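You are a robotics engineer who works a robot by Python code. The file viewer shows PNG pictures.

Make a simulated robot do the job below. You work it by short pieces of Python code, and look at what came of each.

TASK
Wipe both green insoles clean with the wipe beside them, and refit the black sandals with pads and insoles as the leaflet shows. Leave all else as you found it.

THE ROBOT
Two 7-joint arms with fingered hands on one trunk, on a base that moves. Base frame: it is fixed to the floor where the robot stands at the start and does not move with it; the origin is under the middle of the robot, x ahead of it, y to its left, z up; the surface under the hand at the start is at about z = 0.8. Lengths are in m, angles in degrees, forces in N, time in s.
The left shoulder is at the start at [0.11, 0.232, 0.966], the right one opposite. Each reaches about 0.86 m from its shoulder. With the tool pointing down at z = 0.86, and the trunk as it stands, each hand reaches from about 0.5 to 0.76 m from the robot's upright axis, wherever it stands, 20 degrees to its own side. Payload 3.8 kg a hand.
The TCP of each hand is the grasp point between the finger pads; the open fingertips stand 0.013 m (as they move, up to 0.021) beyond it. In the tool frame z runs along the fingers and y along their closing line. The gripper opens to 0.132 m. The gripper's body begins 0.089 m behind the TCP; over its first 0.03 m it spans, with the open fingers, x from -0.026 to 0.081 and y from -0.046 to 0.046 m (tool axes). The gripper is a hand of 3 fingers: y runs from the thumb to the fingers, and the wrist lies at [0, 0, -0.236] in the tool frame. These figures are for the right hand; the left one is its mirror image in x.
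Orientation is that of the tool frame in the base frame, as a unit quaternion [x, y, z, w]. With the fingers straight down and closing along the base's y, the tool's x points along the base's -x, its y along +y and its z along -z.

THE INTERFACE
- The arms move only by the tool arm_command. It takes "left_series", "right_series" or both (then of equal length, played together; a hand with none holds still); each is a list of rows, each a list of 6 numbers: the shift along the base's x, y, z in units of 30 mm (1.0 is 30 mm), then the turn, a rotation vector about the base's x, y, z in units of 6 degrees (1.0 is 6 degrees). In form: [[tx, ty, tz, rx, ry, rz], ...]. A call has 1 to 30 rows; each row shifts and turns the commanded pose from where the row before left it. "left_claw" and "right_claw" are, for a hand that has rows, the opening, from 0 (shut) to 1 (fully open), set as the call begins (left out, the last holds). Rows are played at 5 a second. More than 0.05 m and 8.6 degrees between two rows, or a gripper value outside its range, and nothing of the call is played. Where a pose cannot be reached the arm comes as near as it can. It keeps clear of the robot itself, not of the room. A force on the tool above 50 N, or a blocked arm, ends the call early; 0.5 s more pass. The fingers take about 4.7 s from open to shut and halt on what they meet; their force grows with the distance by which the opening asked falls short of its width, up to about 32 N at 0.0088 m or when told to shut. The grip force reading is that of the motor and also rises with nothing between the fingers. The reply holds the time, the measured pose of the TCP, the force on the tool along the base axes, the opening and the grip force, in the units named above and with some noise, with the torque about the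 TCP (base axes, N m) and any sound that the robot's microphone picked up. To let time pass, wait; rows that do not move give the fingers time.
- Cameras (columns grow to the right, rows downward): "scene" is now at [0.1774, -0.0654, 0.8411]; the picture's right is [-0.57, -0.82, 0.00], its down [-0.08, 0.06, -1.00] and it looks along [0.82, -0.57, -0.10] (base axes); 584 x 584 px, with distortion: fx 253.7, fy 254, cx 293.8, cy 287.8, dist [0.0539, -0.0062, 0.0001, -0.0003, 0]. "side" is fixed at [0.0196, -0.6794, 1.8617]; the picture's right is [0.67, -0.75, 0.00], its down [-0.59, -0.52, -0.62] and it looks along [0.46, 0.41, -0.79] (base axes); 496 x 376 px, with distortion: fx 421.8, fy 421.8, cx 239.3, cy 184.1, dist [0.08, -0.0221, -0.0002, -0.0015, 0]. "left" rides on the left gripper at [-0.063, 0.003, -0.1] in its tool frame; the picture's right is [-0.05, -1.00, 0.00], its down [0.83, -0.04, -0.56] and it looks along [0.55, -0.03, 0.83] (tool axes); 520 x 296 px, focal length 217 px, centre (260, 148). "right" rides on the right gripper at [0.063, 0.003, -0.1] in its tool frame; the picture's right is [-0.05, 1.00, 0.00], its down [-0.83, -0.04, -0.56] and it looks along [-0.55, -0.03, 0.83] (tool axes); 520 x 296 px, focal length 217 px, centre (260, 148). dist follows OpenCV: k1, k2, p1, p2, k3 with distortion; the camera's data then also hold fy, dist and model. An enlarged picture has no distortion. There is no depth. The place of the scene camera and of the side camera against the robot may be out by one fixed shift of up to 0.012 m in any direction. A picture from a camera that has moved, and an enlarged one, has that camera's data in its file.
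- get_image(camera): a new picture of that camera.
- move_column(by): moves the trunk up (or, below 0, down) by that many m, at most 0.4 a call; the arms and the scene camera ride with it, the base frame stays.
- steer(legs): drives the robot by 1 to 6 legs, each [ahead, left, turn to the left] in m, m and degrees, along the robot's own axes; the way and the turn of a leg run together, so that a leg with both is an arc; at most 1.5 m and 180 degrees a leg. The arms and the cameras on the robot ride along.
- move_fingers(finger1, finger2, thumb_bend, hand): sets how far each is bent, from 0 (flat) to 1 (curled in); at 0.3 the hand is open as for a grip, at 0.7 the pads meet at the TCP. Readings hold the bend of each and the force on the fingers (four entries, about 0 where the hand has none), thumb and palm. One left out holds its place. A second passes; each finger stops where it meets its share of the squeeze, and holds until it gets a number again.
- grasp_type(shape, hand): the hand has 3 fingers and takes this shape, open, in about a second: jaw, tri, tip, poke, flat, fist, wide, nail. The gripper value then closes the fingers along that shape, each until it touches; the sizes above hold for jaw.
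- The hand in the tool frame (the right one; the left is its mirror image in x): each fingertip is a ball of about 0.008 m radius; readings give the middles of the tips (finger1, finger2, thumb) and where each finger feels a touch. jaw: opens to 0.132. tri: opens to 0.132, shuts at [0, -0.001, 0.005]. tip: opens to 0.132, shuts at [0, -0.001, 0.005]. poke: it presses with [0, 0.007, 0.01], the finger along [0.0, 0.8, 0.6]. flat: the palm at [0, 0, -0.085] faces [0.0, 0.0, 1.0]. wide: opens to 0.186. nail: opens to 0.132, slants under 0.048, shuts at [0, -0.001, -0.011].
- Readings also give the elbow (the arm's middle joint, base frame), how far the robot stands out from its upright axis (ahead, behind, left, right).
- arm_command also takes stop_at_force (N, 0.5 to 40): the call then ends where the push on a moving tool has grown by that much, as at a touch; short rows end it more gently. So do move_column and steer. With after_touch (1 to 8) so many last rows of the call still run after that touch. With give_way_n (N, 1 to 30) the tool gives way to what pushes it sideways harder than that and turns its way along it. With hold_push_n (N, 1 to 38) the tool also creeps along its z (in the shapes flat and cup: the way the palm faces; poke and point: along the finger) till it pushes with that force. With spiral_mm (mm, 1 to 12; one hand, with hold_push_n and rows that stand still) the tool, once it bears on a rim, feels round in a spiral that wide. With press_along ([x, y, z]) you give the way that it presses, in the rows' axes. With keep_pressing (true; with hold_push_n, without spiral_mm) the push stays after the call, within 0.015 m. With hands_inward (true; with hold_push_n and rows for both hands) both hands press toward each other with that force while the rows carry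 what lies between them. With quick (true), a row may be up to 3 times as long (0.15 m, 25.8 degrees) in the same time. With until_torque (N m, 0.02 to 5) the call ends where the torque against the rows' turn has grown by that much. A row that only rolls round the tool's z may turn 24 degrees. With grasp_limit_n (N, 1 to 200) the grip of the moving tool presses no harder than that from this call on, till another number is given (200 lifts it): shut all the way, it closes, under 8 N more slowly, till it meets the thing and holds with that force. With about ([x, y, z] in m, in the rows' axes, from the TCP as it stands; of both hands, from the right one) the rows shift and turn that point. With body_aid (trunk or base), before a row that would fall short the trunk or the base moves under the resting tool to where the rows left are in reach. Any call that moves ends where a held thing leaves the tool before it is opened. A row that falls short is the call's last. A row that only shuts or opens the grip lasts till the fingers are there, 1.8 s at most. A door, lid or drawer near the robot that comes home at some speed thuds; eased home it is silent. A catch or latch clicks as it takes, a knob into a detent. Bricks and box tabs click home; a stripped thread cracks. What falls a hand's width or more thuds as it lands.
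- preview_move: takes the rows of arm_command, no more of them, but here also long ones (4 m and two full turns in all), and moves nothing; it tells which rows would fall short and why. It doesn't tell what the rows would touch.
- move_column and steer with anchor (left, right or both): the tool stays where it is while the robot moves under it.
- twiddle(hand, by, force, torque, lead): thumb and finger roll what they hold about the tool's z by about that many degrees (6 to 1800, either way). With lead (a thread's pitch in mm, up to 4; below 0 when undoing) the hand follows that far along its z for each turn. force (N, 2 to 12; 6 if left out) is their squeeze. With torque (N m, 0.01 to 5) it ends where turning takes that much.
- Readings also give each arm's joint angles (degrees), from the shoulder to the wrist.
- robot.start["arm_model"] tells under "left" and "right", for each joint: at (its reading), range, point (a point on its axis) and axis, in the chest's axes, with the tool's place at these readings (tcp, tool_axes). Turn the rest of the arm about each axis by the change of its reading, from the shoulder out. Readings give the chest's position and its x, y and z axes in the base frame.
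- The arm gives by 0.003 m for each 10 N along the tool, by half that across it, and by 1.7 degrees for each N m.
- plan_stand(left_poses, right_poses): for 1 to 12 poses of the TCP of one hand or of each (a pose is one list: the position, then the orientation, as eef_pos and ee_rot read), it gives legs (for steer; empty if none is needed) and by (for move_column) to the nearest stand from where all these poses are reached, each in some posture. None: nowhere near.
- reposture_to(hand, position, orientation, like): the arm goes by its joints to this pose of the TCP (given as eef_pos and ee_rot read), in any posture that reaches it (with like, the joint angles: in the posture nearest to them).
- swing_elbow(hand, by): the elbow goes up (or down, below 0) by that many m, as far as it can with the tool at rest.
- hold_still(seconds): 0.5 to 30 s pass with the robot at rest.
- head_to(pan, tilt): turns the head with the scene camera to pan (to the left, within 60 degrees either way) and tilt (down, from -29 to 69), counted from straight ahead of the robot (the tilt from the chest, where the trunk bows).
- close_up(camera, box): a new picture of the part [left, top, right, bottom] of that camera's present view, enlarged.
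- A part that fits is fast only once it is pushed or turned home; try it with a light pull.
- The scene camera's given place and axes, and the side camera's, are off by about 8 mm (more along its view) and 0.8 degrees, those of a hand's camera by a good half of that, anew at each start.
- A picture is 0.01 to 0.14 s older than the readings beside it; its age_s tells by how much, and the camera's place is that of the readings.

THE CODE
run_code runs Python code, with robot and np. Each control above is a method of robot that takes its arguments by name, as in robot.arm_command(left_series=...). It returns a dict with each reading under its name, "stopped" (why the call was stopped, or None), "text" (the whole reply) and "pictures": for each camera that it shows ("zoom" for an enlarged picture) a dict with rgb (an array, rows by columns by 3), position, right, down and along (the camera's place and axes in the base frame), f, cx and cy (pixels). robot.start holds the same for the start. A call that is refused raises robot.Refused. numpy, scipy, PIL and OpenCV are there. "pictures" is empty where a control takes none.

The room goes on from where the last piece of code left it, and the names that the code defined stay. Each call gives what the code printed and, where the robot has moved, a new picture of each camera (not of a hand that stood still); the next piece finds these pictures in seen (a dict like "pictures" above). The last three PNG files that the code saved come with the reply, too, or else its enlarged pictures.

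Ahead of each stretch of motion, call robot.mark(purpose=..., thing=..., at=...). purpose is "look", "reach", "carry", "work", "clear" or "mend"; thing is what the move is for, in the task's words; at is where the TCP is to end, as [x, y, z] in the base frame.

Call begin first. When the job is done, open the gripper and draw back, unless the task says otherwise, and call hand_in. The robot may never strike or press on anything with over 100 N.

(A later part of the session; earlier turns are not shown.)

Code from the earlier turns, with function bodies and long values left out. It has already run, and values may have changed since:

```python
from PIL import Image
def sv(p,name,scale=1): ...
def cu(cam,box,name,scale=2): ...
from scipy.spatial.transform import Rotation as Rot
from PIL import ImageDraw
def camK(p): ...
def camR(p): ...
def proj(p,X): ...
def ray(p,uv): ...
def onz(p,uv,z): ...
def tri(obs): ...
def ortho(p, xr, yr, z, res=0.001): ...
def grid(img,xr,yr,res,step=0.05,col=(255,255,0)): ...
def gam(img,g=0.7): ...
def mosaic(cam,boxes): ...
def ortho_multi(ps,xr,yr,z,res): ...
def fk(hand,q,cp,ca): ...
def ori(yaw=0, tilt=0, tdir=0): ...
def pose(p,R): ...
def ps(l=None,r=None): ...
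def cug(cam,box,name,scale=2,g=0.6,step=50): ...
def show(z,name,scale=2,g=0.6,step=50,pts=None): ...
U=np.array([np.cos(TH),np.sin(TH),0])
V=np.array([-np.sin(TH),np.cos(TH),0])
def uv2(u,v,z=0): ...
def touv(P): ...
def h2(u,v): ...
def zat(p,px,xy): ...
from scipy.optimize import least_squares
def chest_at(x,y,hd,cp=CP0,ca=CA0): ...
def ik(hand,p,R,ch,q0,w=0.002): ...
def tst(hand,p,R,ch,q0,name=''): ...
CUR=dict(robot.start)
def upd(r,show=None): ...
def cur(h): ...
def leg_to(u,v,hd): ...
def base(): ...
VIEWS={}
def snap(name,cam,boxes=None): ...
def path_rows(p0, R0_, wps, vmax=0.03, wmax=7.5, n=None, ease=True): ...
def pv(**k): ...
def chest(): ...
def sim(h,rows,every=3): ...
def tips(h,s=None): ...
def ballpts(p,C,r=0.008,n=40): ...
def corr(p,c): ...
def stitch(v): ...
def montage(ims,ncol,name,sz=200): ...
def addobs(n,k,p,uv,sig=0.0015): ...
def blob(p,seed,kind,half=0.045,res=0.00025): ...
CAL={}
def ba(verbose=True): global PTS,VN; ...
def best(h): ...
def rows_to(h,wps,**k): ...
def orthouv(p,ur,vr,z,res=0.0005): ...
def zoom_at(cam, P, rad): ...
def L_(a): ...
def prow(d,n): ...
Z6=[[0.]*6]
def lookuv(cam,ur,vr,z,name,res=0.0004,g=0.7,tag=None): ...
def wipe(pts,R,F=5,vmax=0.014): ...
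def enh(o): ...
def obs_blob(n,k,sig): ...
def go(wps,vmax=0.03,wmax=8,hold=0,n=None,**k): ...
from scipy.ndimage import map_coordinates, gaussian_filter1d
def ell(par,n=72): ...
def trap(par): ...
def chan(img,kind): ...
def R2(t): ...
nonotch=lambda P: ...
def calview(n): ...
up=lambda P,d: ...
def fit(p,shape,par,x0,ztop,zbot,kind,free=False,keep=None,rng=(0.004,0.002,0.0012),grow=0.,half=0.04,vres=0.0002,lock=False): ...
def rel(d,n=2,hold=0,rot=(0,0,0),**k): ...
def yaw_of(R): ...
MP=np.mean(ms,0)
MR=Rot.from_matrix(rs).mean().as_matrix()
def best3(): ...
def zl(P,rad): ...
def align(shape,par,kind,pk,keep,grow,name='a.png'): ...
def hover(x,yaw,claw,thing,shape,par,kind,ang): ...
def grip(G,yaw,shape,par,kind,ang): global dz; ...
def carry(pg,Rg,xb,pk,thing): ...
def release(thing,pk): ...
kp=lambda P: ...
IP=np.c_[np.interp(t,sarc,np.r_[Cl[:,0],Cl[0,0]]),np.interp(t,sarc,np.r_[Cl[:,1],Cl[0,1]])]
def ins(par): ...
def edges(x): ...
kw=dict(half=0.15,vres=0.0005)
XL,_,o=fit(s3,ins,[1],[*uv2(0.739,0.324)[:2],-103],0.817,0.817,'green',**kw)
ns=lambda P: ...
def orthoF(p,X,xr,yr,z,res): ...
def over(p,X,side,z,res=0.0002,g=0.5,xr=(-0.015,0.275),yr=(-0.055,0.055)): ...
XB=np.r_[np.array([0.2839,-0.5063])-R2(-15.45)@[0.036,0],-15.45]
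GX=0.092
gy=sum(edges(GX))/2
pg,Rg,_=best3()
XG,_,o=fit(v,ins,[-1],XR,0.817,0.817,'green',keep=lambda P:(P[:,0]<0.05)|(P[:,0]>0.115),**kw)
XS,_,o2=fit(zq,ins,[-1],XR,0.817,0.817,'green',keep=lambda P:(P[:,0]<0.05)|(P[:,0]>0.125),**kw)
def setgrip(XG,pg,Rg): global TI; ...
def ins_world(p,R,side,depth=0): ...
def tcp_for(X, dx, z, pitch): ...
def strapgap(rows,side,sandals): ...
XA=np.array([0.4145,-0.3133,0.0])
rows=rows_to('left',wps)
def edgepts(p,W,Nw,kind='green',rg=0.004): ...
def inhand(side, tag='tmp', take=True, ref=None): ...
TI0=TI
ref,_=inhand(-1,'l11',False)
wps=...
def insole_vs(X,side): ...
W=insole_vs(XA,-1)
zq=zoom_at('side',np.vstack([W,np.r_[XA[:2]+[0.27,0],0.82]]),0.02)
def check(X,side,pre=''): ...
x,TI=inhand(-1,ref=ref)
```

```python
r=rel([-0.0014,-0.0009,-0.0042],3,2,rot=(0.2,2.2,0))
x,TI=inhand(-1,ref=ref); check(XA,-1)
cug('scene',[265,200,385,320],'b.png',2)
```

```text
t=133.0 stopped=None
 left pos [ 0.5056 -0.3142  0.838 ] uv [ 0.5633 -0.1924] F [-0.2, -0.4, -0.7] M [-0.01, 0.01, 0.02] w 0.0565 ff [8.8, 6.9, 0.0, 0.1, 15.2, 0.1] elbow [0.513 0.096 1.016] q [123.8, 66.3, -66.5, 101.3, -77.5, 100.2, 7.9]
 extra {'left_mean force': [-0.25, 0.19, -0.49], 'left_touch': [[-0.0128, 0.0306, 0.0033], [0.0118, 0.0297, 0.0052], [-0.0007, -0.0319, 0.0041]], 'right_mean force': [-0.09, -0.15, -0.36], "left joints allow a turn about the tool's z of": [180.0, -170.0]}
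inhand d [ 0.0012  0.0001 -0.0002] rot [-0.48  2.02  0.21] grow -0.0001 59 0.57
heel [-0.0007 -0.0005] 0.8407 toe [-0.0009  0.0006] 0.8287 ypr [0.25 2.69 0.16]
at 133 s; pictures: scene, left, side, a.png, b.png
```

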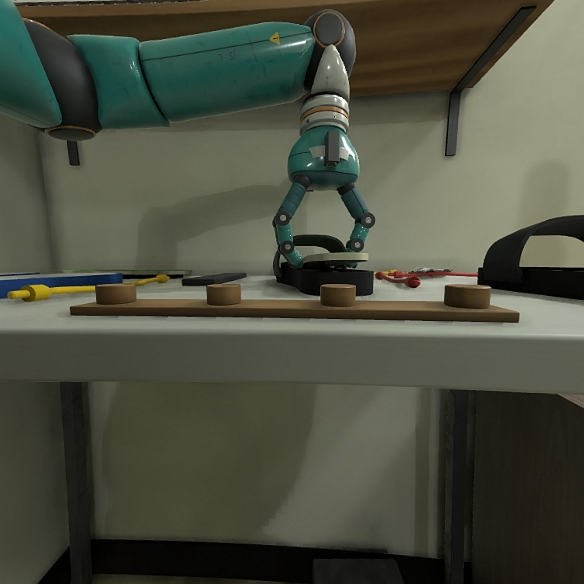

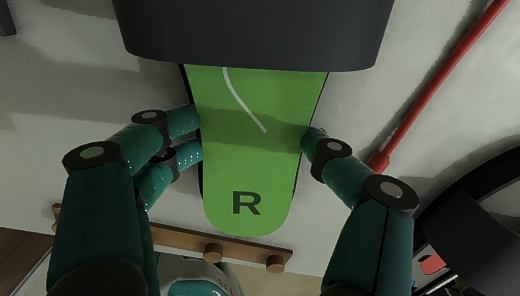

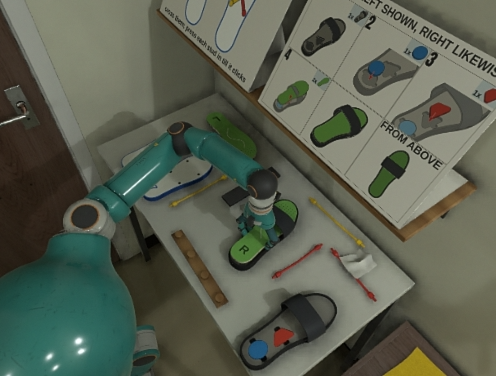

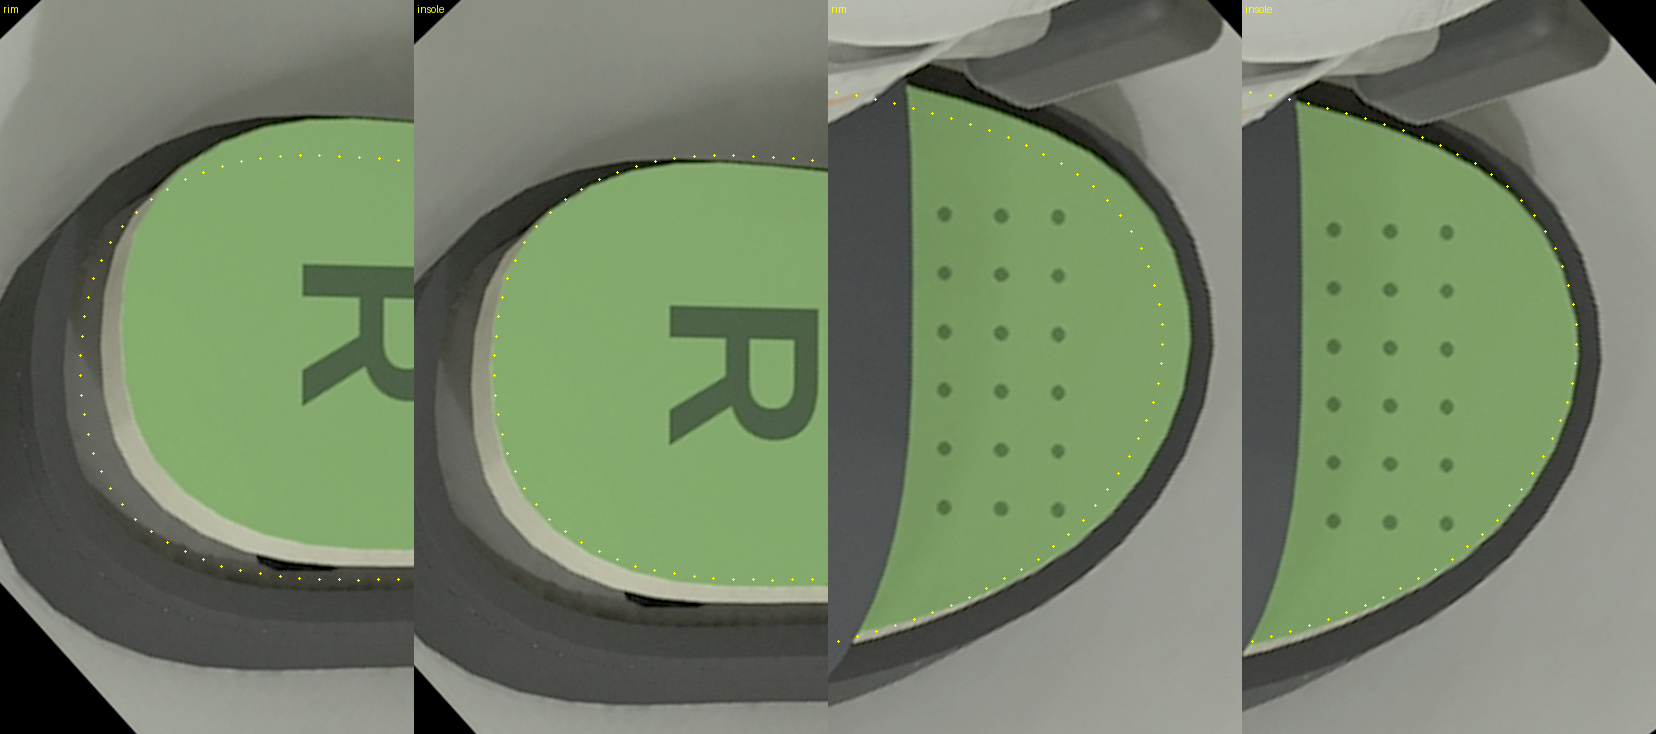

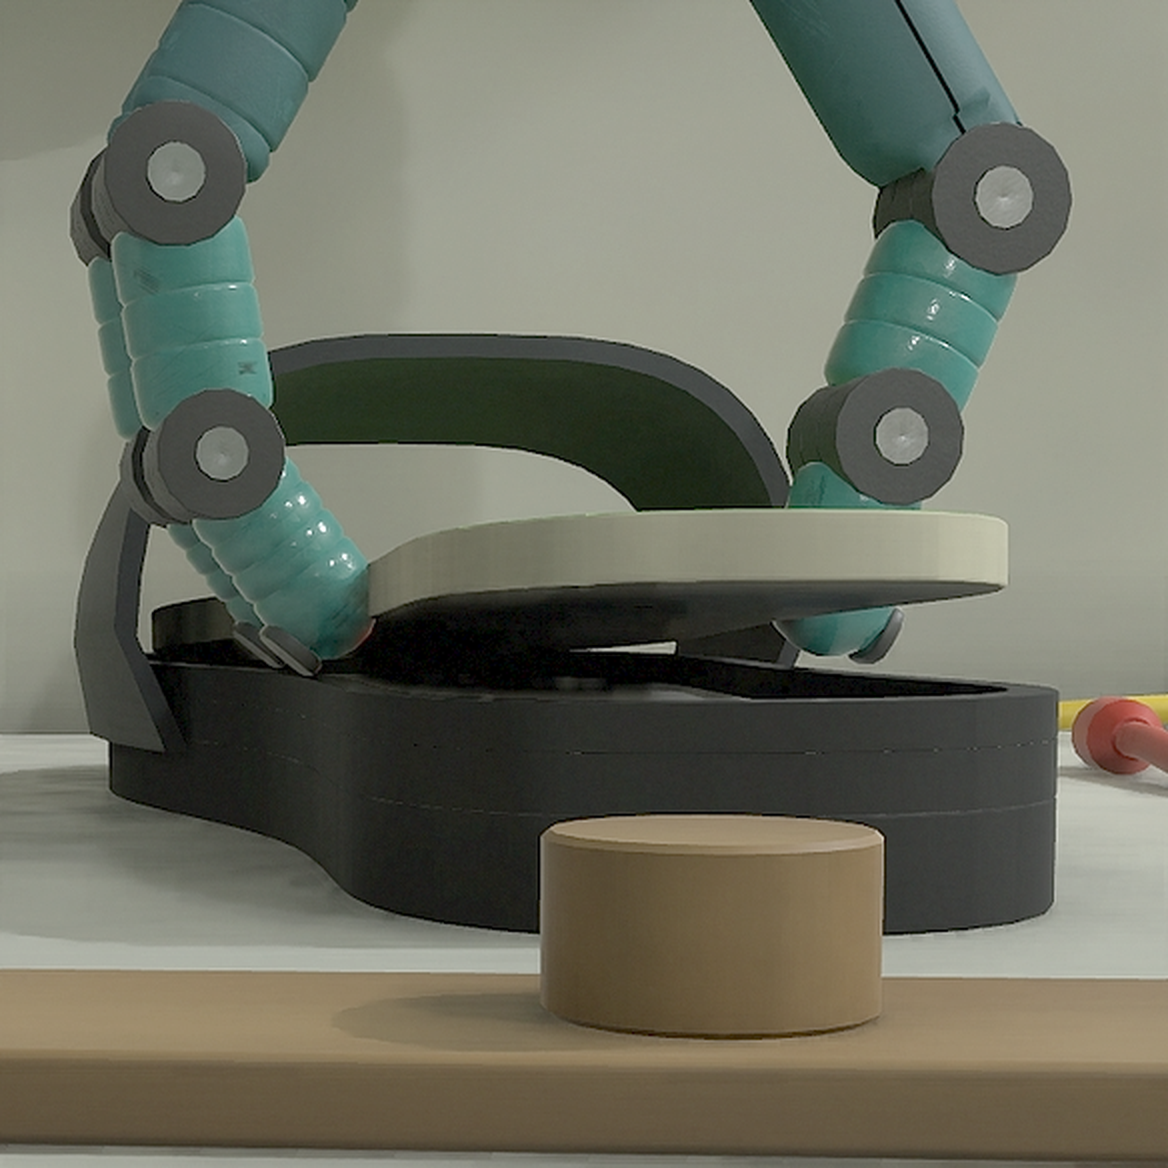

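```python
p,R=best('left')
robot.mark(purpose='clear',thing='green insole R',at=L_(up(p,0.012)))
r=upd(robot.arm_command(left_series=Z6*2,left_claw=(CUR['left_gripper_width']+0.008)/0.132),['left'])
r=rel([-0.002,0,0.012],2,0)
def check2(X,side,z=0.825):
    zt_=zoom_at('side',np.r_[X[:2]+R2(X[2])@[0.225,0],0.825],0.06); zh_=zoom_at('side',np.r_[X[:2]+R2(X[2])@[0.06,0],0.825],0.08)
    Image.fromarray(np.hstack([over(zh_,X,side,z,0.00017,0.55,(-0.012,0.14)),over(zt_,X,side,z,0.00017,0.55,(0.2,0.267))])).save('a.png')
check2(XA,-1); cug('scene',[265,215,385,335],'b.png',2)
```

```text
t=134.1 stopped=None
 left pos [ 0.5039 -0.3154  0.838 ] uv [ 0.5619 -0.194 ] F [0.4, 0.4, 0.2] M [0.03, 0.03, 0.0] w 0.0642 ff [0.0, 0.0, 0.0, 0.0, 0.0, 0.1] elbow [0.513 0.096 1.016] q [123.8, 66.3, -66.4, 101.0, -77.3, 100.3, 7.7]
 extra {'left_mean force': [-0.04, -0.07, -0.2], 'right_mean force': [-0.02, -0.12, 0.05], "left joints allow a turn about the tool's z of": [180.0, -170.0]}
t=135.0 stopped=None
 left pos [ 0.5019 -0.3145  0.8505] uv [ 0.5598 -0.1935] F [0.3, 0.8, 0.3] M [0.01, -0.01, 0.0] w 0.0643 ff [0.1, 0.1, 0.0, 0.0, 0.0, 0.0] elbow [0.509 0.094 1.026] q [125.8, 66.4, -67.1, 100.5, -75.7, 100.9, 7.7]
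 extra {"left joints allow a turn about the tool's z of": [180.0, -170.0]}
at 135 s; pictures: scene, left, side, a.png, b.png
```

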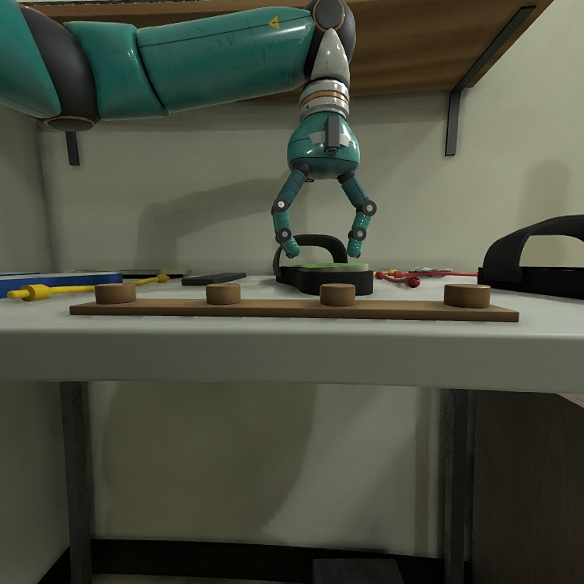

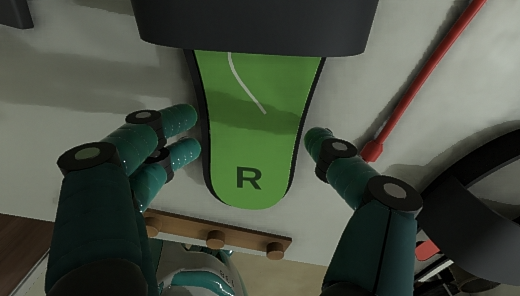

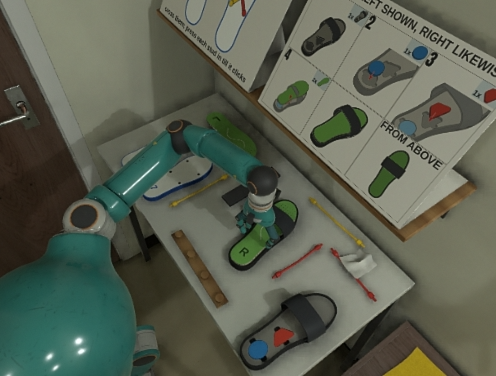

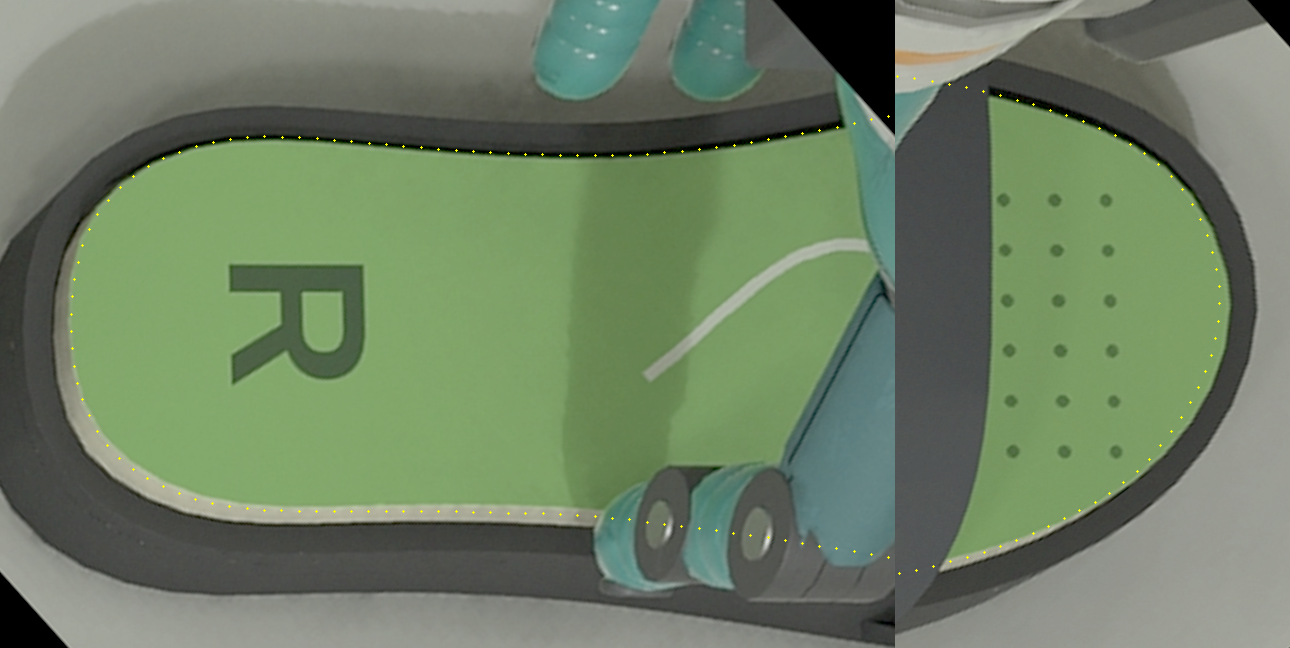

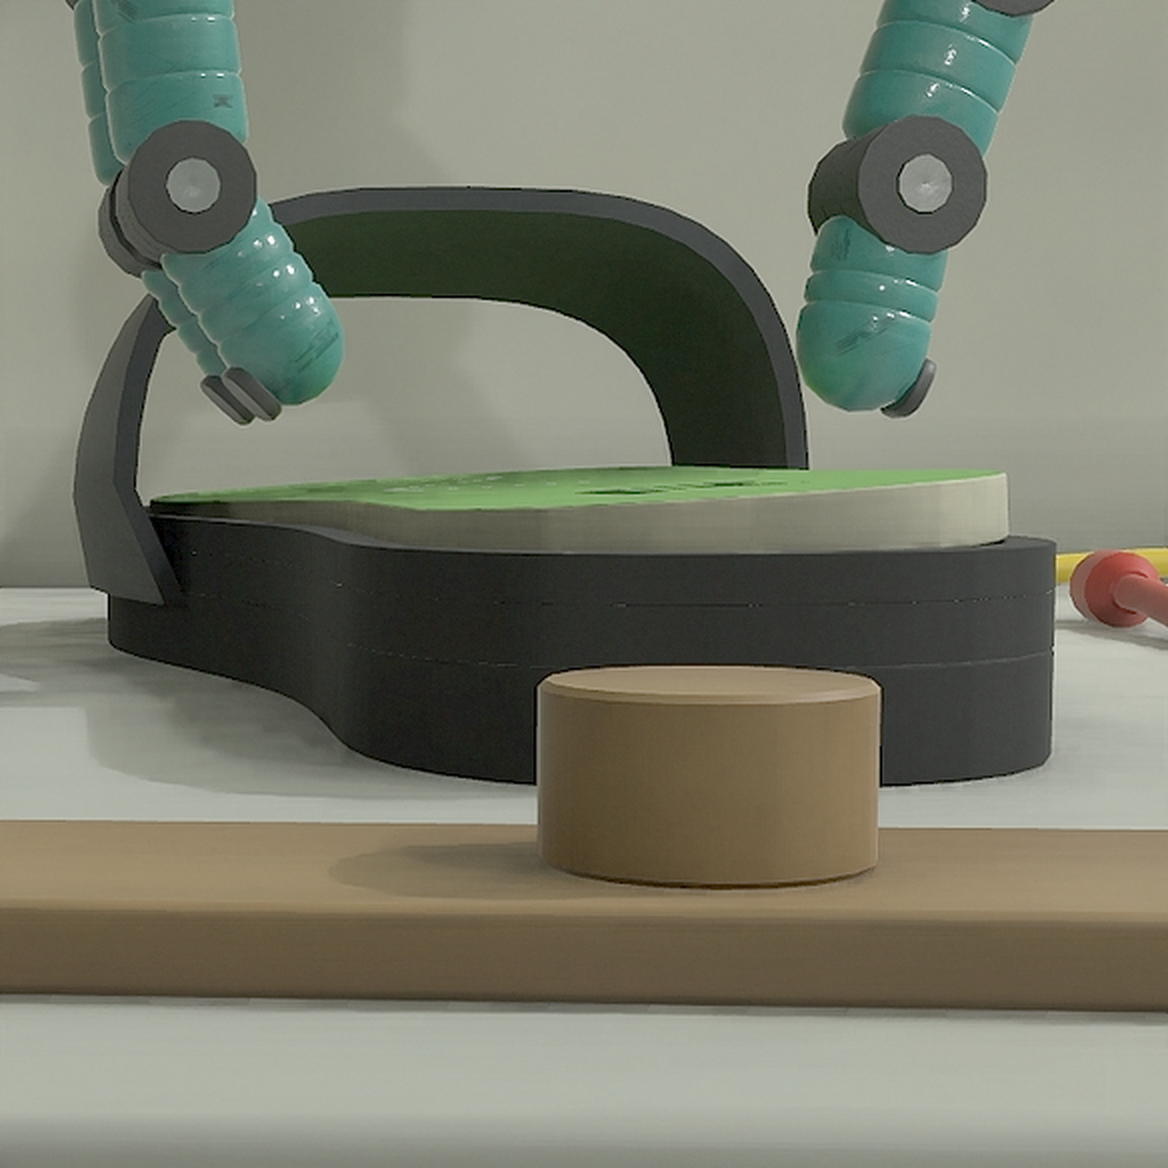

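```python
T=np.array([0.4145+0.058,-0.3168,0.8388])
robot.mark(purpose='mend',thing='green insole R',at=[float(T[0]),-0.3113,0.8388])
r=go([(up(T,0.008),ori(0)),(T,ori(0))],vmax=0.012)
p=best3()[0]; print(p,tips('left'))
cug('scene',[270,215,390,335],'c.png',1)
r=rel([0,-0.3115-p[1],0],4,0)
print(best3()[0])
check2(XA,-1); cug('scene',[270,215,390,335],'b.png',2)
```

```text
t=136.2 stopped=None
 left pos [ 0.4729 -0.3178  0.8382] uv [ 0.5323 -0.2033] F [-0.5, -0.3, 1.0] M [0.03, -0.01, 0.0] w 0.0643 ff [0.0, 1.2, 0.1, 0.0, 0.0, 0.0] elbow [0.512 0.09  1.019] q [125.2, 66.0, -67.1, 107.9, -77.2, 98.7, 14.7]
 extra {'left_touch': [None, [0.0139, 0.0411, 0.0145], None], "left joints allow a turn about the tool's z of": [180.0, -160.0]}
  err [ 0.0003 -0.0005 -0.0002] [-0.31 -0.3  -0.13]
[ 0.4732 -0.3168  0.8382] [[ 0.4847 -0.2788  0.8327]
 [ 0.4606 -0.278   0.8327]
 [ 0.4735 -0.3596  0.8338]]
t=137.3 stopped=None
 left pos [ 0.4742 -0.3131  0.8376] uv [ 0.5325 -0.1984] F [-0.2, 0.1, 0.7] M [-0.02, -0.03, 0.0] w 0.0644 ff [0.1, 0.0, 0.1, 0.1, 0.0, 0.0] elbow [0.511 0.092 1.022] q [124.9, 66.8, -66.9, 108.6, -77.0, 98.6, 14.7]
 extra {"left joints allow a turn about the tool's z of": [190.0, -160.0]}
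[ 0.4738 -0.3128  0.8379]
at 137 s; pictures: scene, left, side, c.png, a.png, b.png
```

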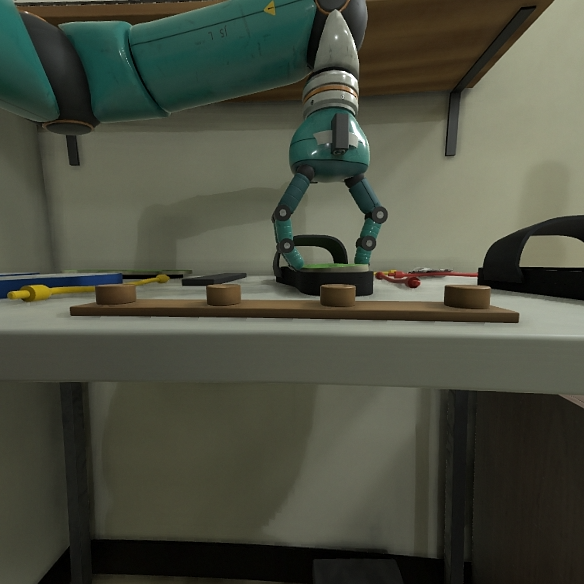

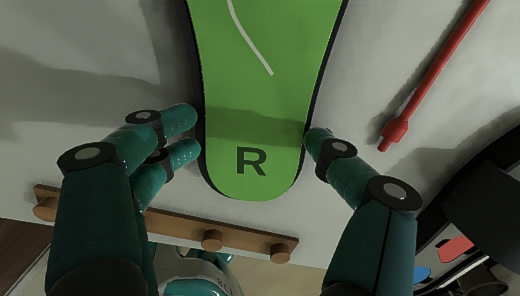

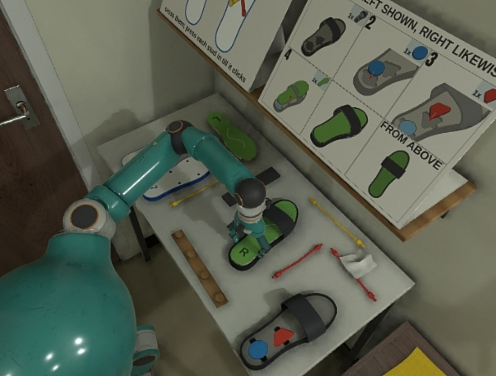

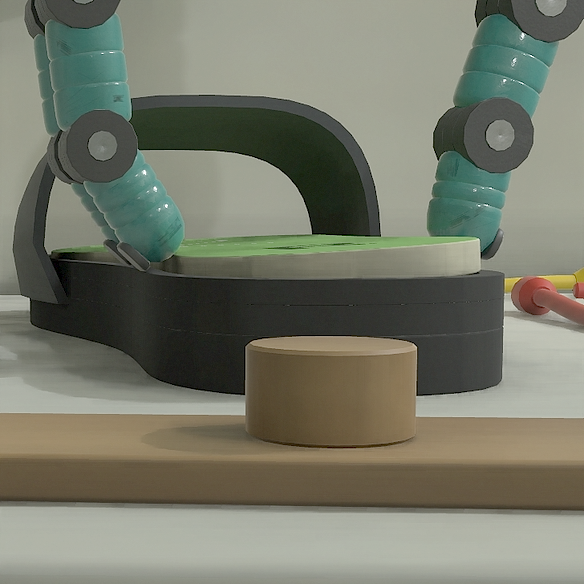

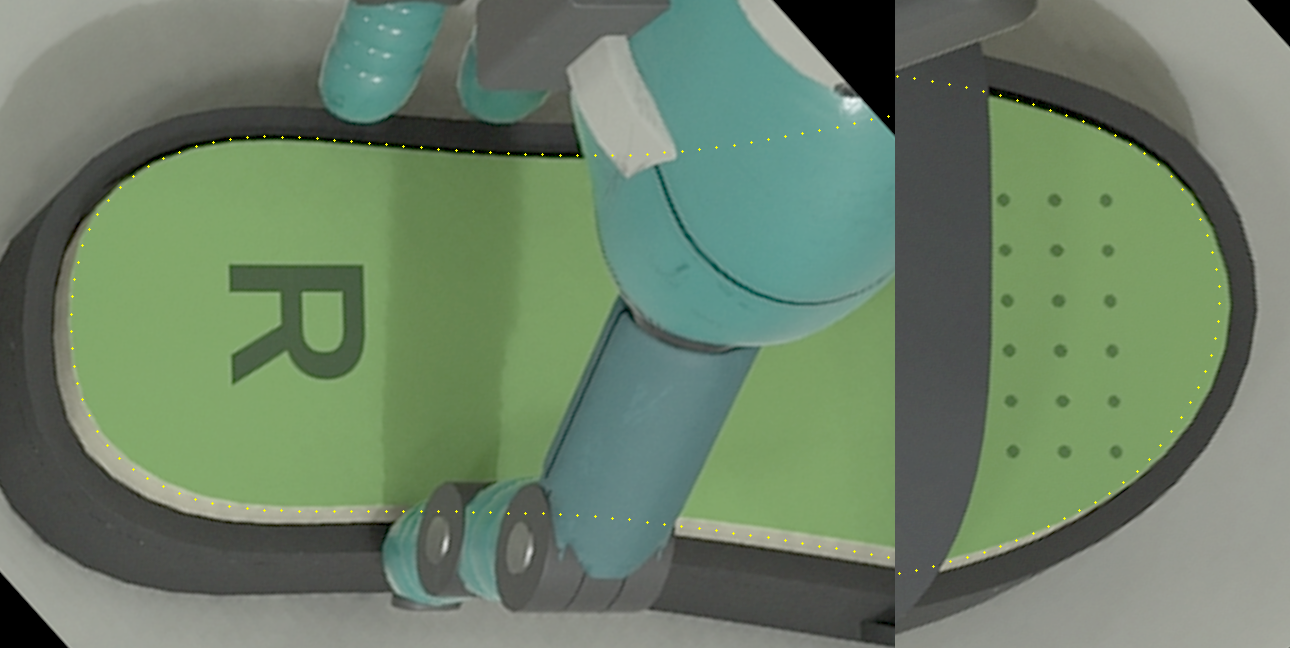

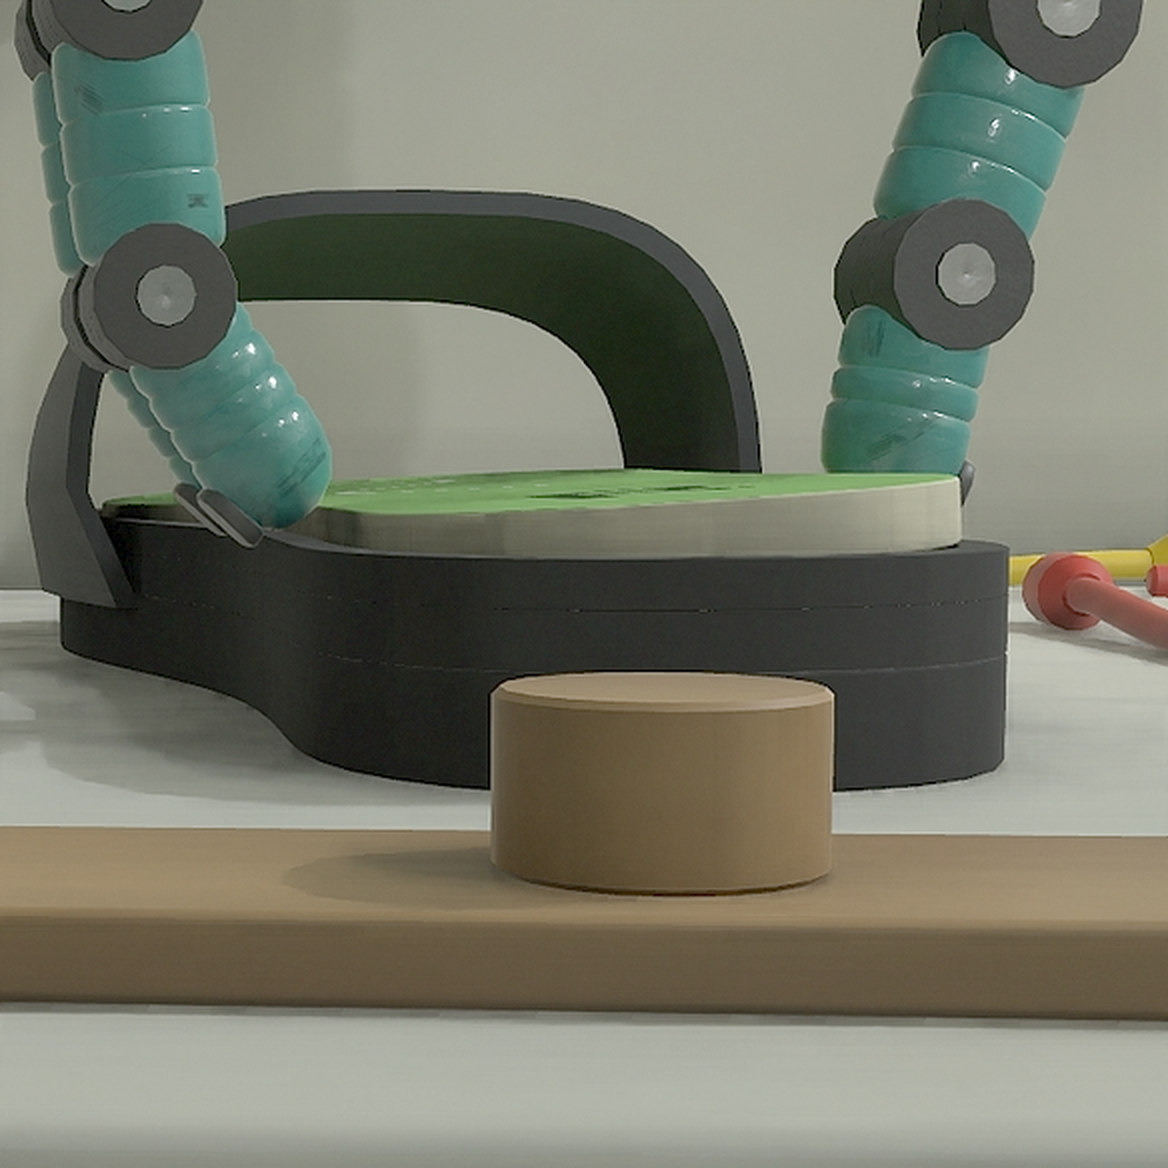

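```python
r=rel([0,0.003,0],3,1)
print(best3()[0])
check2(XA,-1); cug('scene',[270,215,390,335],'b.png',2)
```

```text
t=138.2 stopped=None
 left pos [ 0.4726 -0.3102  0.8381] uv [ 0.5303 -0.1959] F [0.2, 0.2, -0.2] M [0.01, 0.0, 0.02] w 0.0646 ff [0.0, 0.0, 0.0, 0.0, 0.1, 0.1] elbow [0.511 0.1   1.021] q [124.8, 67.4, -66.7, 109.1, -76.9, 98.6, 14.6]
 extra {"left joints allow a turn about the tool's z of": [190.0, -160.0]}
[ 0.4729 -0.3095  0.8385]
at 138 s; pictures: scene, left, side, a.png, b.png
```

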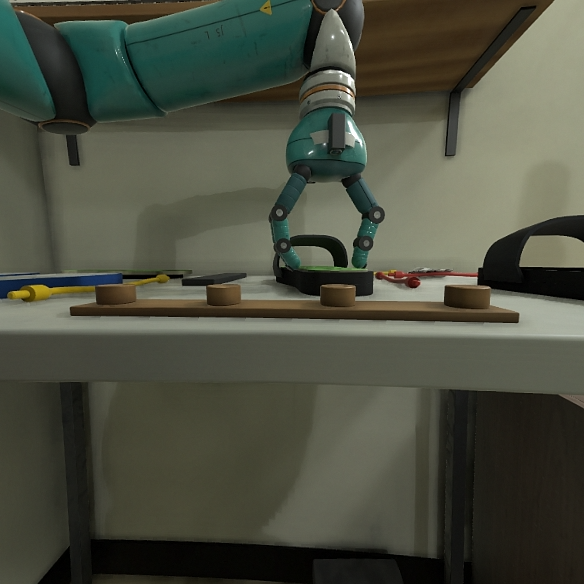

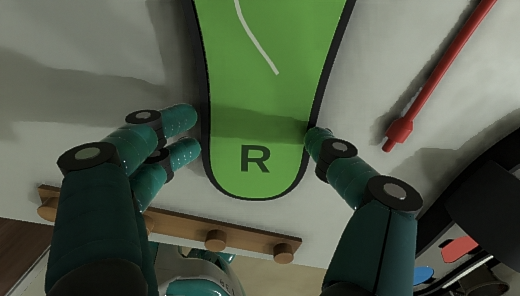

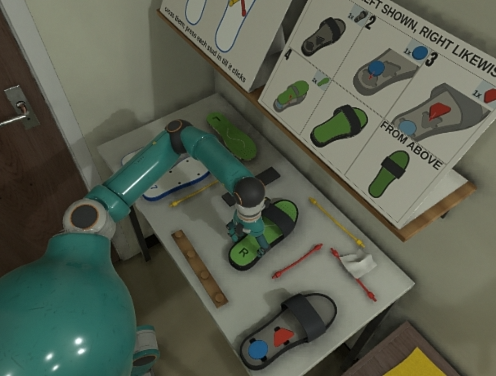

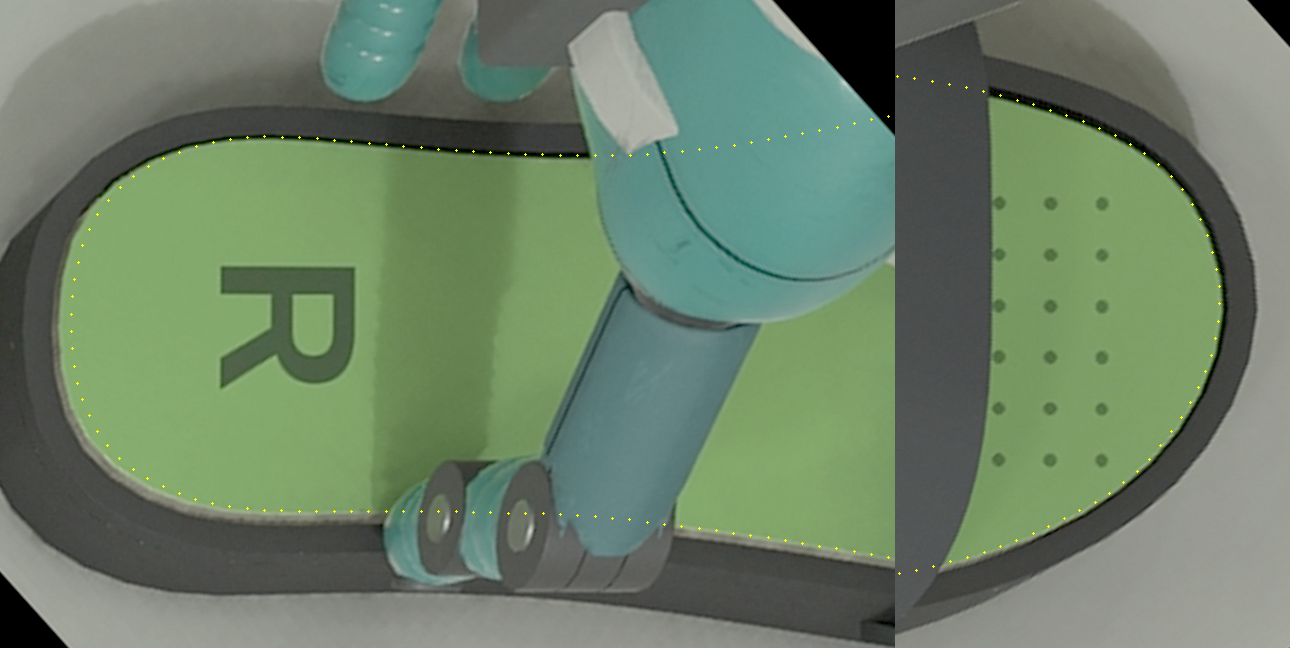

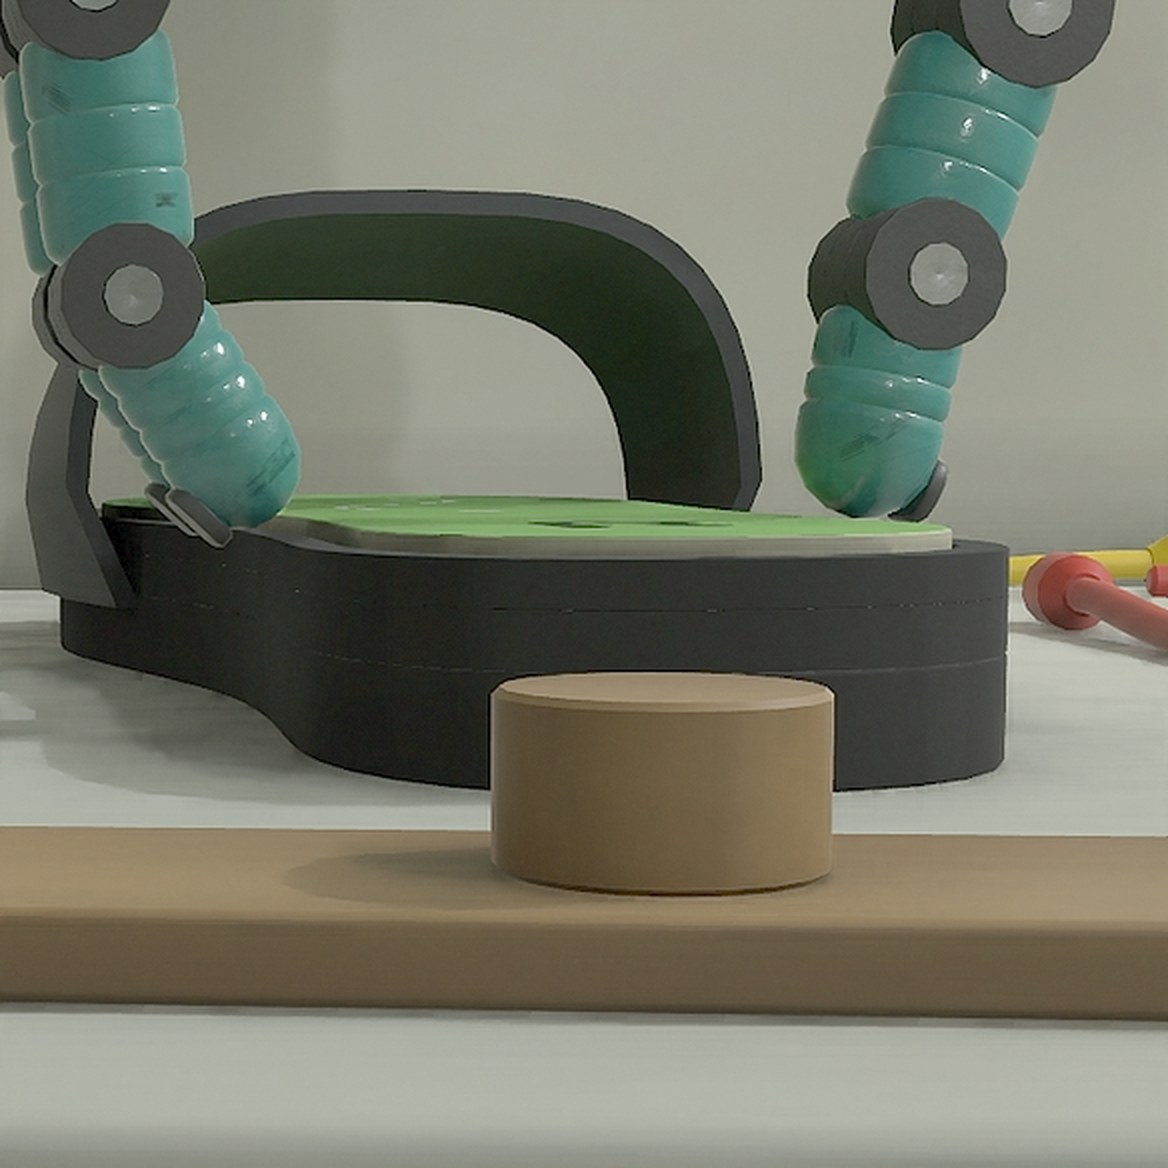

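```python
T=np.array([0.4145+0.085,-0.3145,0.843])
robot.mark(purpose='work',thing='green insole R',at=[float(T[0]),float(T[1]),0.838])
p,R=best('left')
r=go([(up(p,0.008),ori(0)),(up(T,0.003),ori(0)),(T,ori(0))],vmax=0.008,left_claw=0.2)
r=upd(robot.arm_command(left_series=prow([0,0,-0.01],5),stop_at_force=12),['left'])
r=upd(robot.arm_command(left_series=Z6*3,hold_push_n=14),['left'])
check2(XA,-1); cug('scene',[270,215,390,335],'b.png',1)
```

```text
t=139.9 stopped=None
 left pos [ 0.4992 -0.3144  0.8431] uv [ 0.5571 -0.194 ] F [-1.0, 0.2, 0.3] M [-0.01, -0.06, 0.04] w 0.0264 ff [0.0, 0.1, 0.0, 0.0, 0.1, 0.1] elbow [0.511 0.095 1.02 ] q [124.8, 66.6, -66.9, 103.1, -77.6, 100.3, 9.5]
 extra {"left joints allow a turn about the tool's z of": [180.0, -160.0]}
  err [-0.0003  0.0009  0.0001] [ 0.33  0.02 -0.06]
t=141.7 stopped=stopped in row 5 (left hand): the force on the tool changed by as much as was asked; the commanded pose now lies on the row's line, as far along as the tool got
 left pos [ 0.4996 -0.3147  0.8398] uv [ 0.5576 -0.1942] F [0.6, 0.3, 2.0] M [-0.09, -0.01, 0.02] w 0.0255 ff [0.1, 0.1, 0.0, 0.0, 2.6, 0.0] elbow [0.508 0.096 1.02 ] q [124.4, 66.5, -66.8, 103.3, -78.0, 100.0, 9.5]
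 extra {'left_touch': [None, None, [0.0, -0.025, 0.0146]], "left joints allow a turn about the tool's z of": [180.0, -160.0], 'stopped in row 5 (left hand)': "the force on the tool changed by as much as was asked; the commanded pose now lies on the row's line, as far along as the tool got"}
t=142.7 stopped=None
 left pos [ 0.4996 -0.3145  0.8393] uv [ 0.5575 -0.1941] F [0.3, 0.8, 14.1] M [0.02, 0.04, -0.02] w 0.0275 ff [2.2, 5.6, 0.1, 0.0, 6.7, 0.0] elbow [0.509 0.097 1.019] q [124.1, 66.6, -66.7, 103.4, -78.2, 99.8, 9.5]
 extra {'left_mean force': [0.94, 0.87, 11.05], 'left_touch': [[-0.0113, 0.0207, 0.0135], [0.0124, 0.0201, 0.0138], [0.0009, -0.0245, 0.0136]], 'right_mean force': [-0.01, -0.07, -0.14], "left joints allow a turn about the tool's z of": [180.0, -160.0]}
at 143 s; pictures: scene, left, side, a.png, b.png
```

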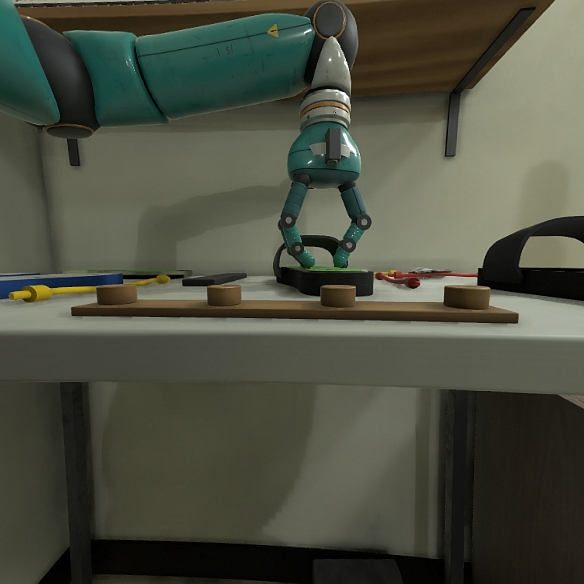

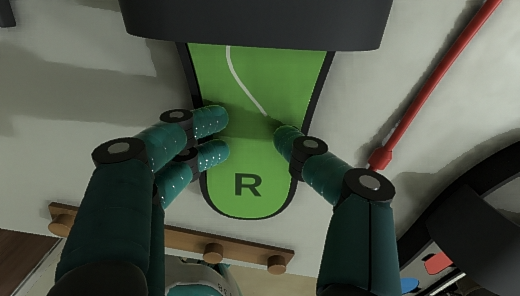

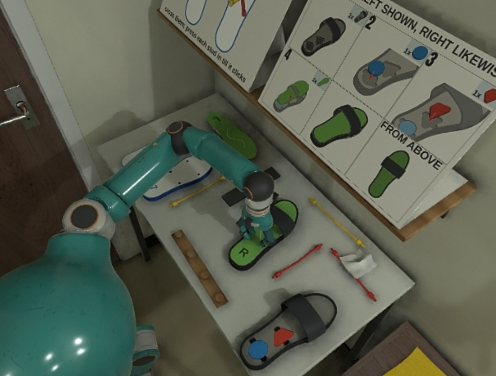

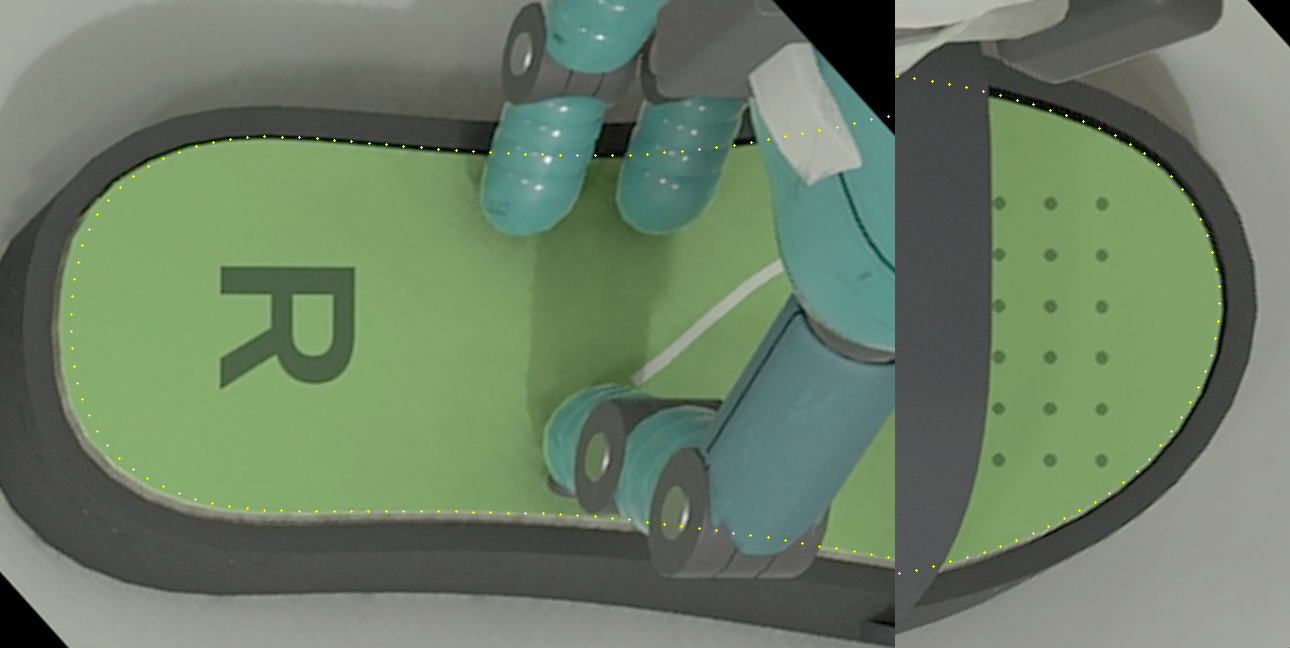

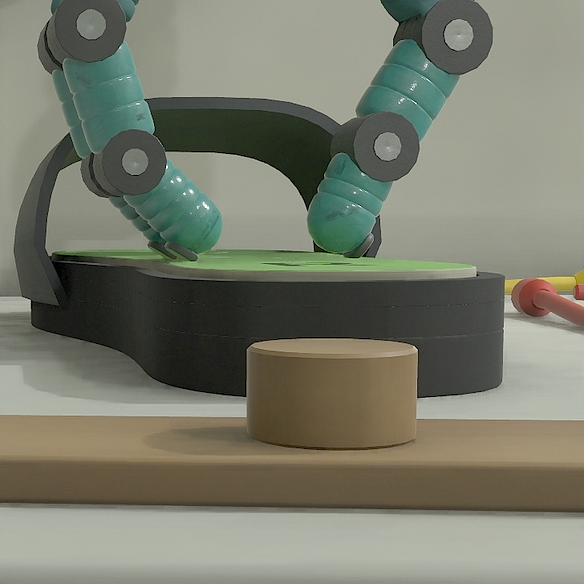

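```python
GL=np.r_[XL[:2]+R2(XL[2])@[GX,gy],0.8196]; print(touv(GL))
p,R=best('left')
wps=[(up(p,0.025)-U*0.003,R),(uv2(0.555,-0.15,0.88),ori(10)),(uv2(0.59,-0.02,0.88),ori(35)),(up(GL,0.045)-V*0.02-U*0.012,ori(74)),(up(GL,0.022),ori(76.3))]
rows=rows_to('left',wps); pv(left=rows); sim('left',rows,4)
```

```text
[0.7423 0.2307 0.8196]
every row is in reach
left fingertips at the last pose, as now bent (base frame): [[0.757, 0.074, 0.83], [0.751, 0.05, 0.83], [0.796, 0.052, 0.831]]
0 [ 0.556 -0.194  0.856] [126.  66. -66. 103. -77. 101.  10.] err 0.0000 elbow [0.511 0.094 1.026] wrist [ 0.556 -0.194  1.092]
4 [ 0.571 -0.088  0.88 ] [125.  84. -65. 107. -72. 103.  21.] err 0.0000 elbow [0.472 0.183 1.039] wrist [ 0.572 -0.088  1.117]
8 [0.616 0.022 0.877] [121.  97. -66. 101. -74. 103.  20.] err 0.0000 elbow [0.426 0.242 1.04 ] wrist [0.616 0.022 1.114]
12 [0.678 0.124 0.871] [118. 100. -69.  82. -79. 103.  14.] err 0.0000 elbow [0.417 0.252 1.036] wrist [0.678 0.124 1.107]
16 [0.737 0.222 0.851] [117.  93. -72.  51. -85. 102.   5.] err 0.0000 elbow [0.445 0.227 1.025] wrist [0.737 0.222 1.088]
17 [0.742 0.23  0.842] [116.  92. -72.  48. -85. 100.   4.] err 0.0000 elbow [0.448 0.223 1.021] wrist [0.742 0.23  1.078]
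at 143 s; pictures: scene, side
```

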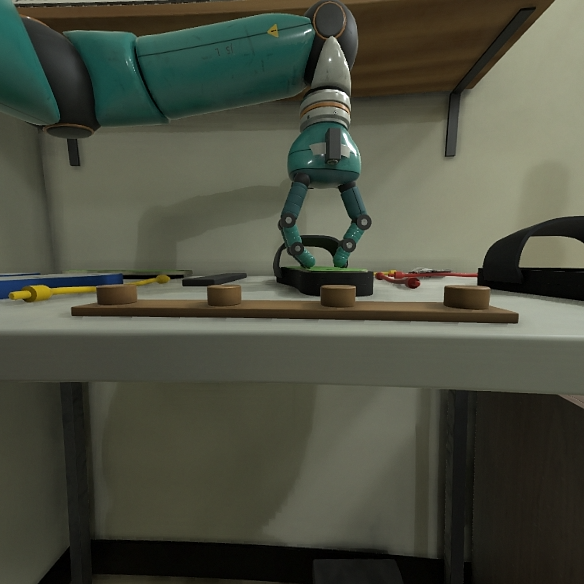

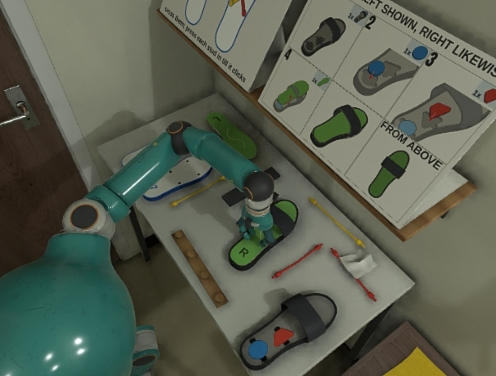

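```python
robot.mark(purpose='reach',thing='green insole L',at=L_(GL))
wps=[(up(p,0.025)-U*0.003,R),(uv2(0.55,-0.15,0.888),ori(8)),(uv2(0.575,-0.02,0.888),ori(33)),(up(GL,0.045)-V*0.02-U*0.012,ori(74)),(up(GL,0.022),ori(76.3))]
r=go(wps,hold=1,left_claw=0.58)
snap('l12','left'); v=calview('l12'); v['position']=v['position']+best3()[2]
X,_,o=fit(v,ins,[1],XL,0.817,0.817,'green',keep=lambda P:(P[:,0]<0.085)|(P[:,0]>0.14),**kw); montage([('L',o)],1,'b.png',600); print(best3()[0],GL)
zq=zoom_at('side',[np.r_[XA[:2]+R2(XA[2])@[a,b],0.82] for a in (-0.01,0.27) for b in (-0.05,0.05)],0.0); Image.fromarray(over(zq,XA,-1,0.825)).save('a.png')
```

```text
t=147.1 stopped=None
 left pos [0.7731 0.057  0.8345] uv [0.7405 0.2294] F [0.9, 0.8, 0.0] M [-0.01, -0.01, -0.03] w 0.0766 ff [0.0, 0.1, 0.0, 0.0, 0.0, 0.0] elbow [0.447 0.223 1.019] q [115.8, 91.8, -72.9, 48.1, -83.8, 99.8, 3.6]
 extra {"left joints allow a turn about the tool's z of": [170.0, -160.0]}
  err [-0.0026 -0.0005 -0.0067] [-0.12  0.48  0.02]
fit green xy [0.7927 0.1475] uv [0.7392 0.322 ] ang -103.11 grow -0.0001 n 133 mad 0.00010 
[0.7727 0.0572 0.8346] [0.7752 0.0578 0.8196]
at 147 s; pictures: scene, left, side, b.png, a.png
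```

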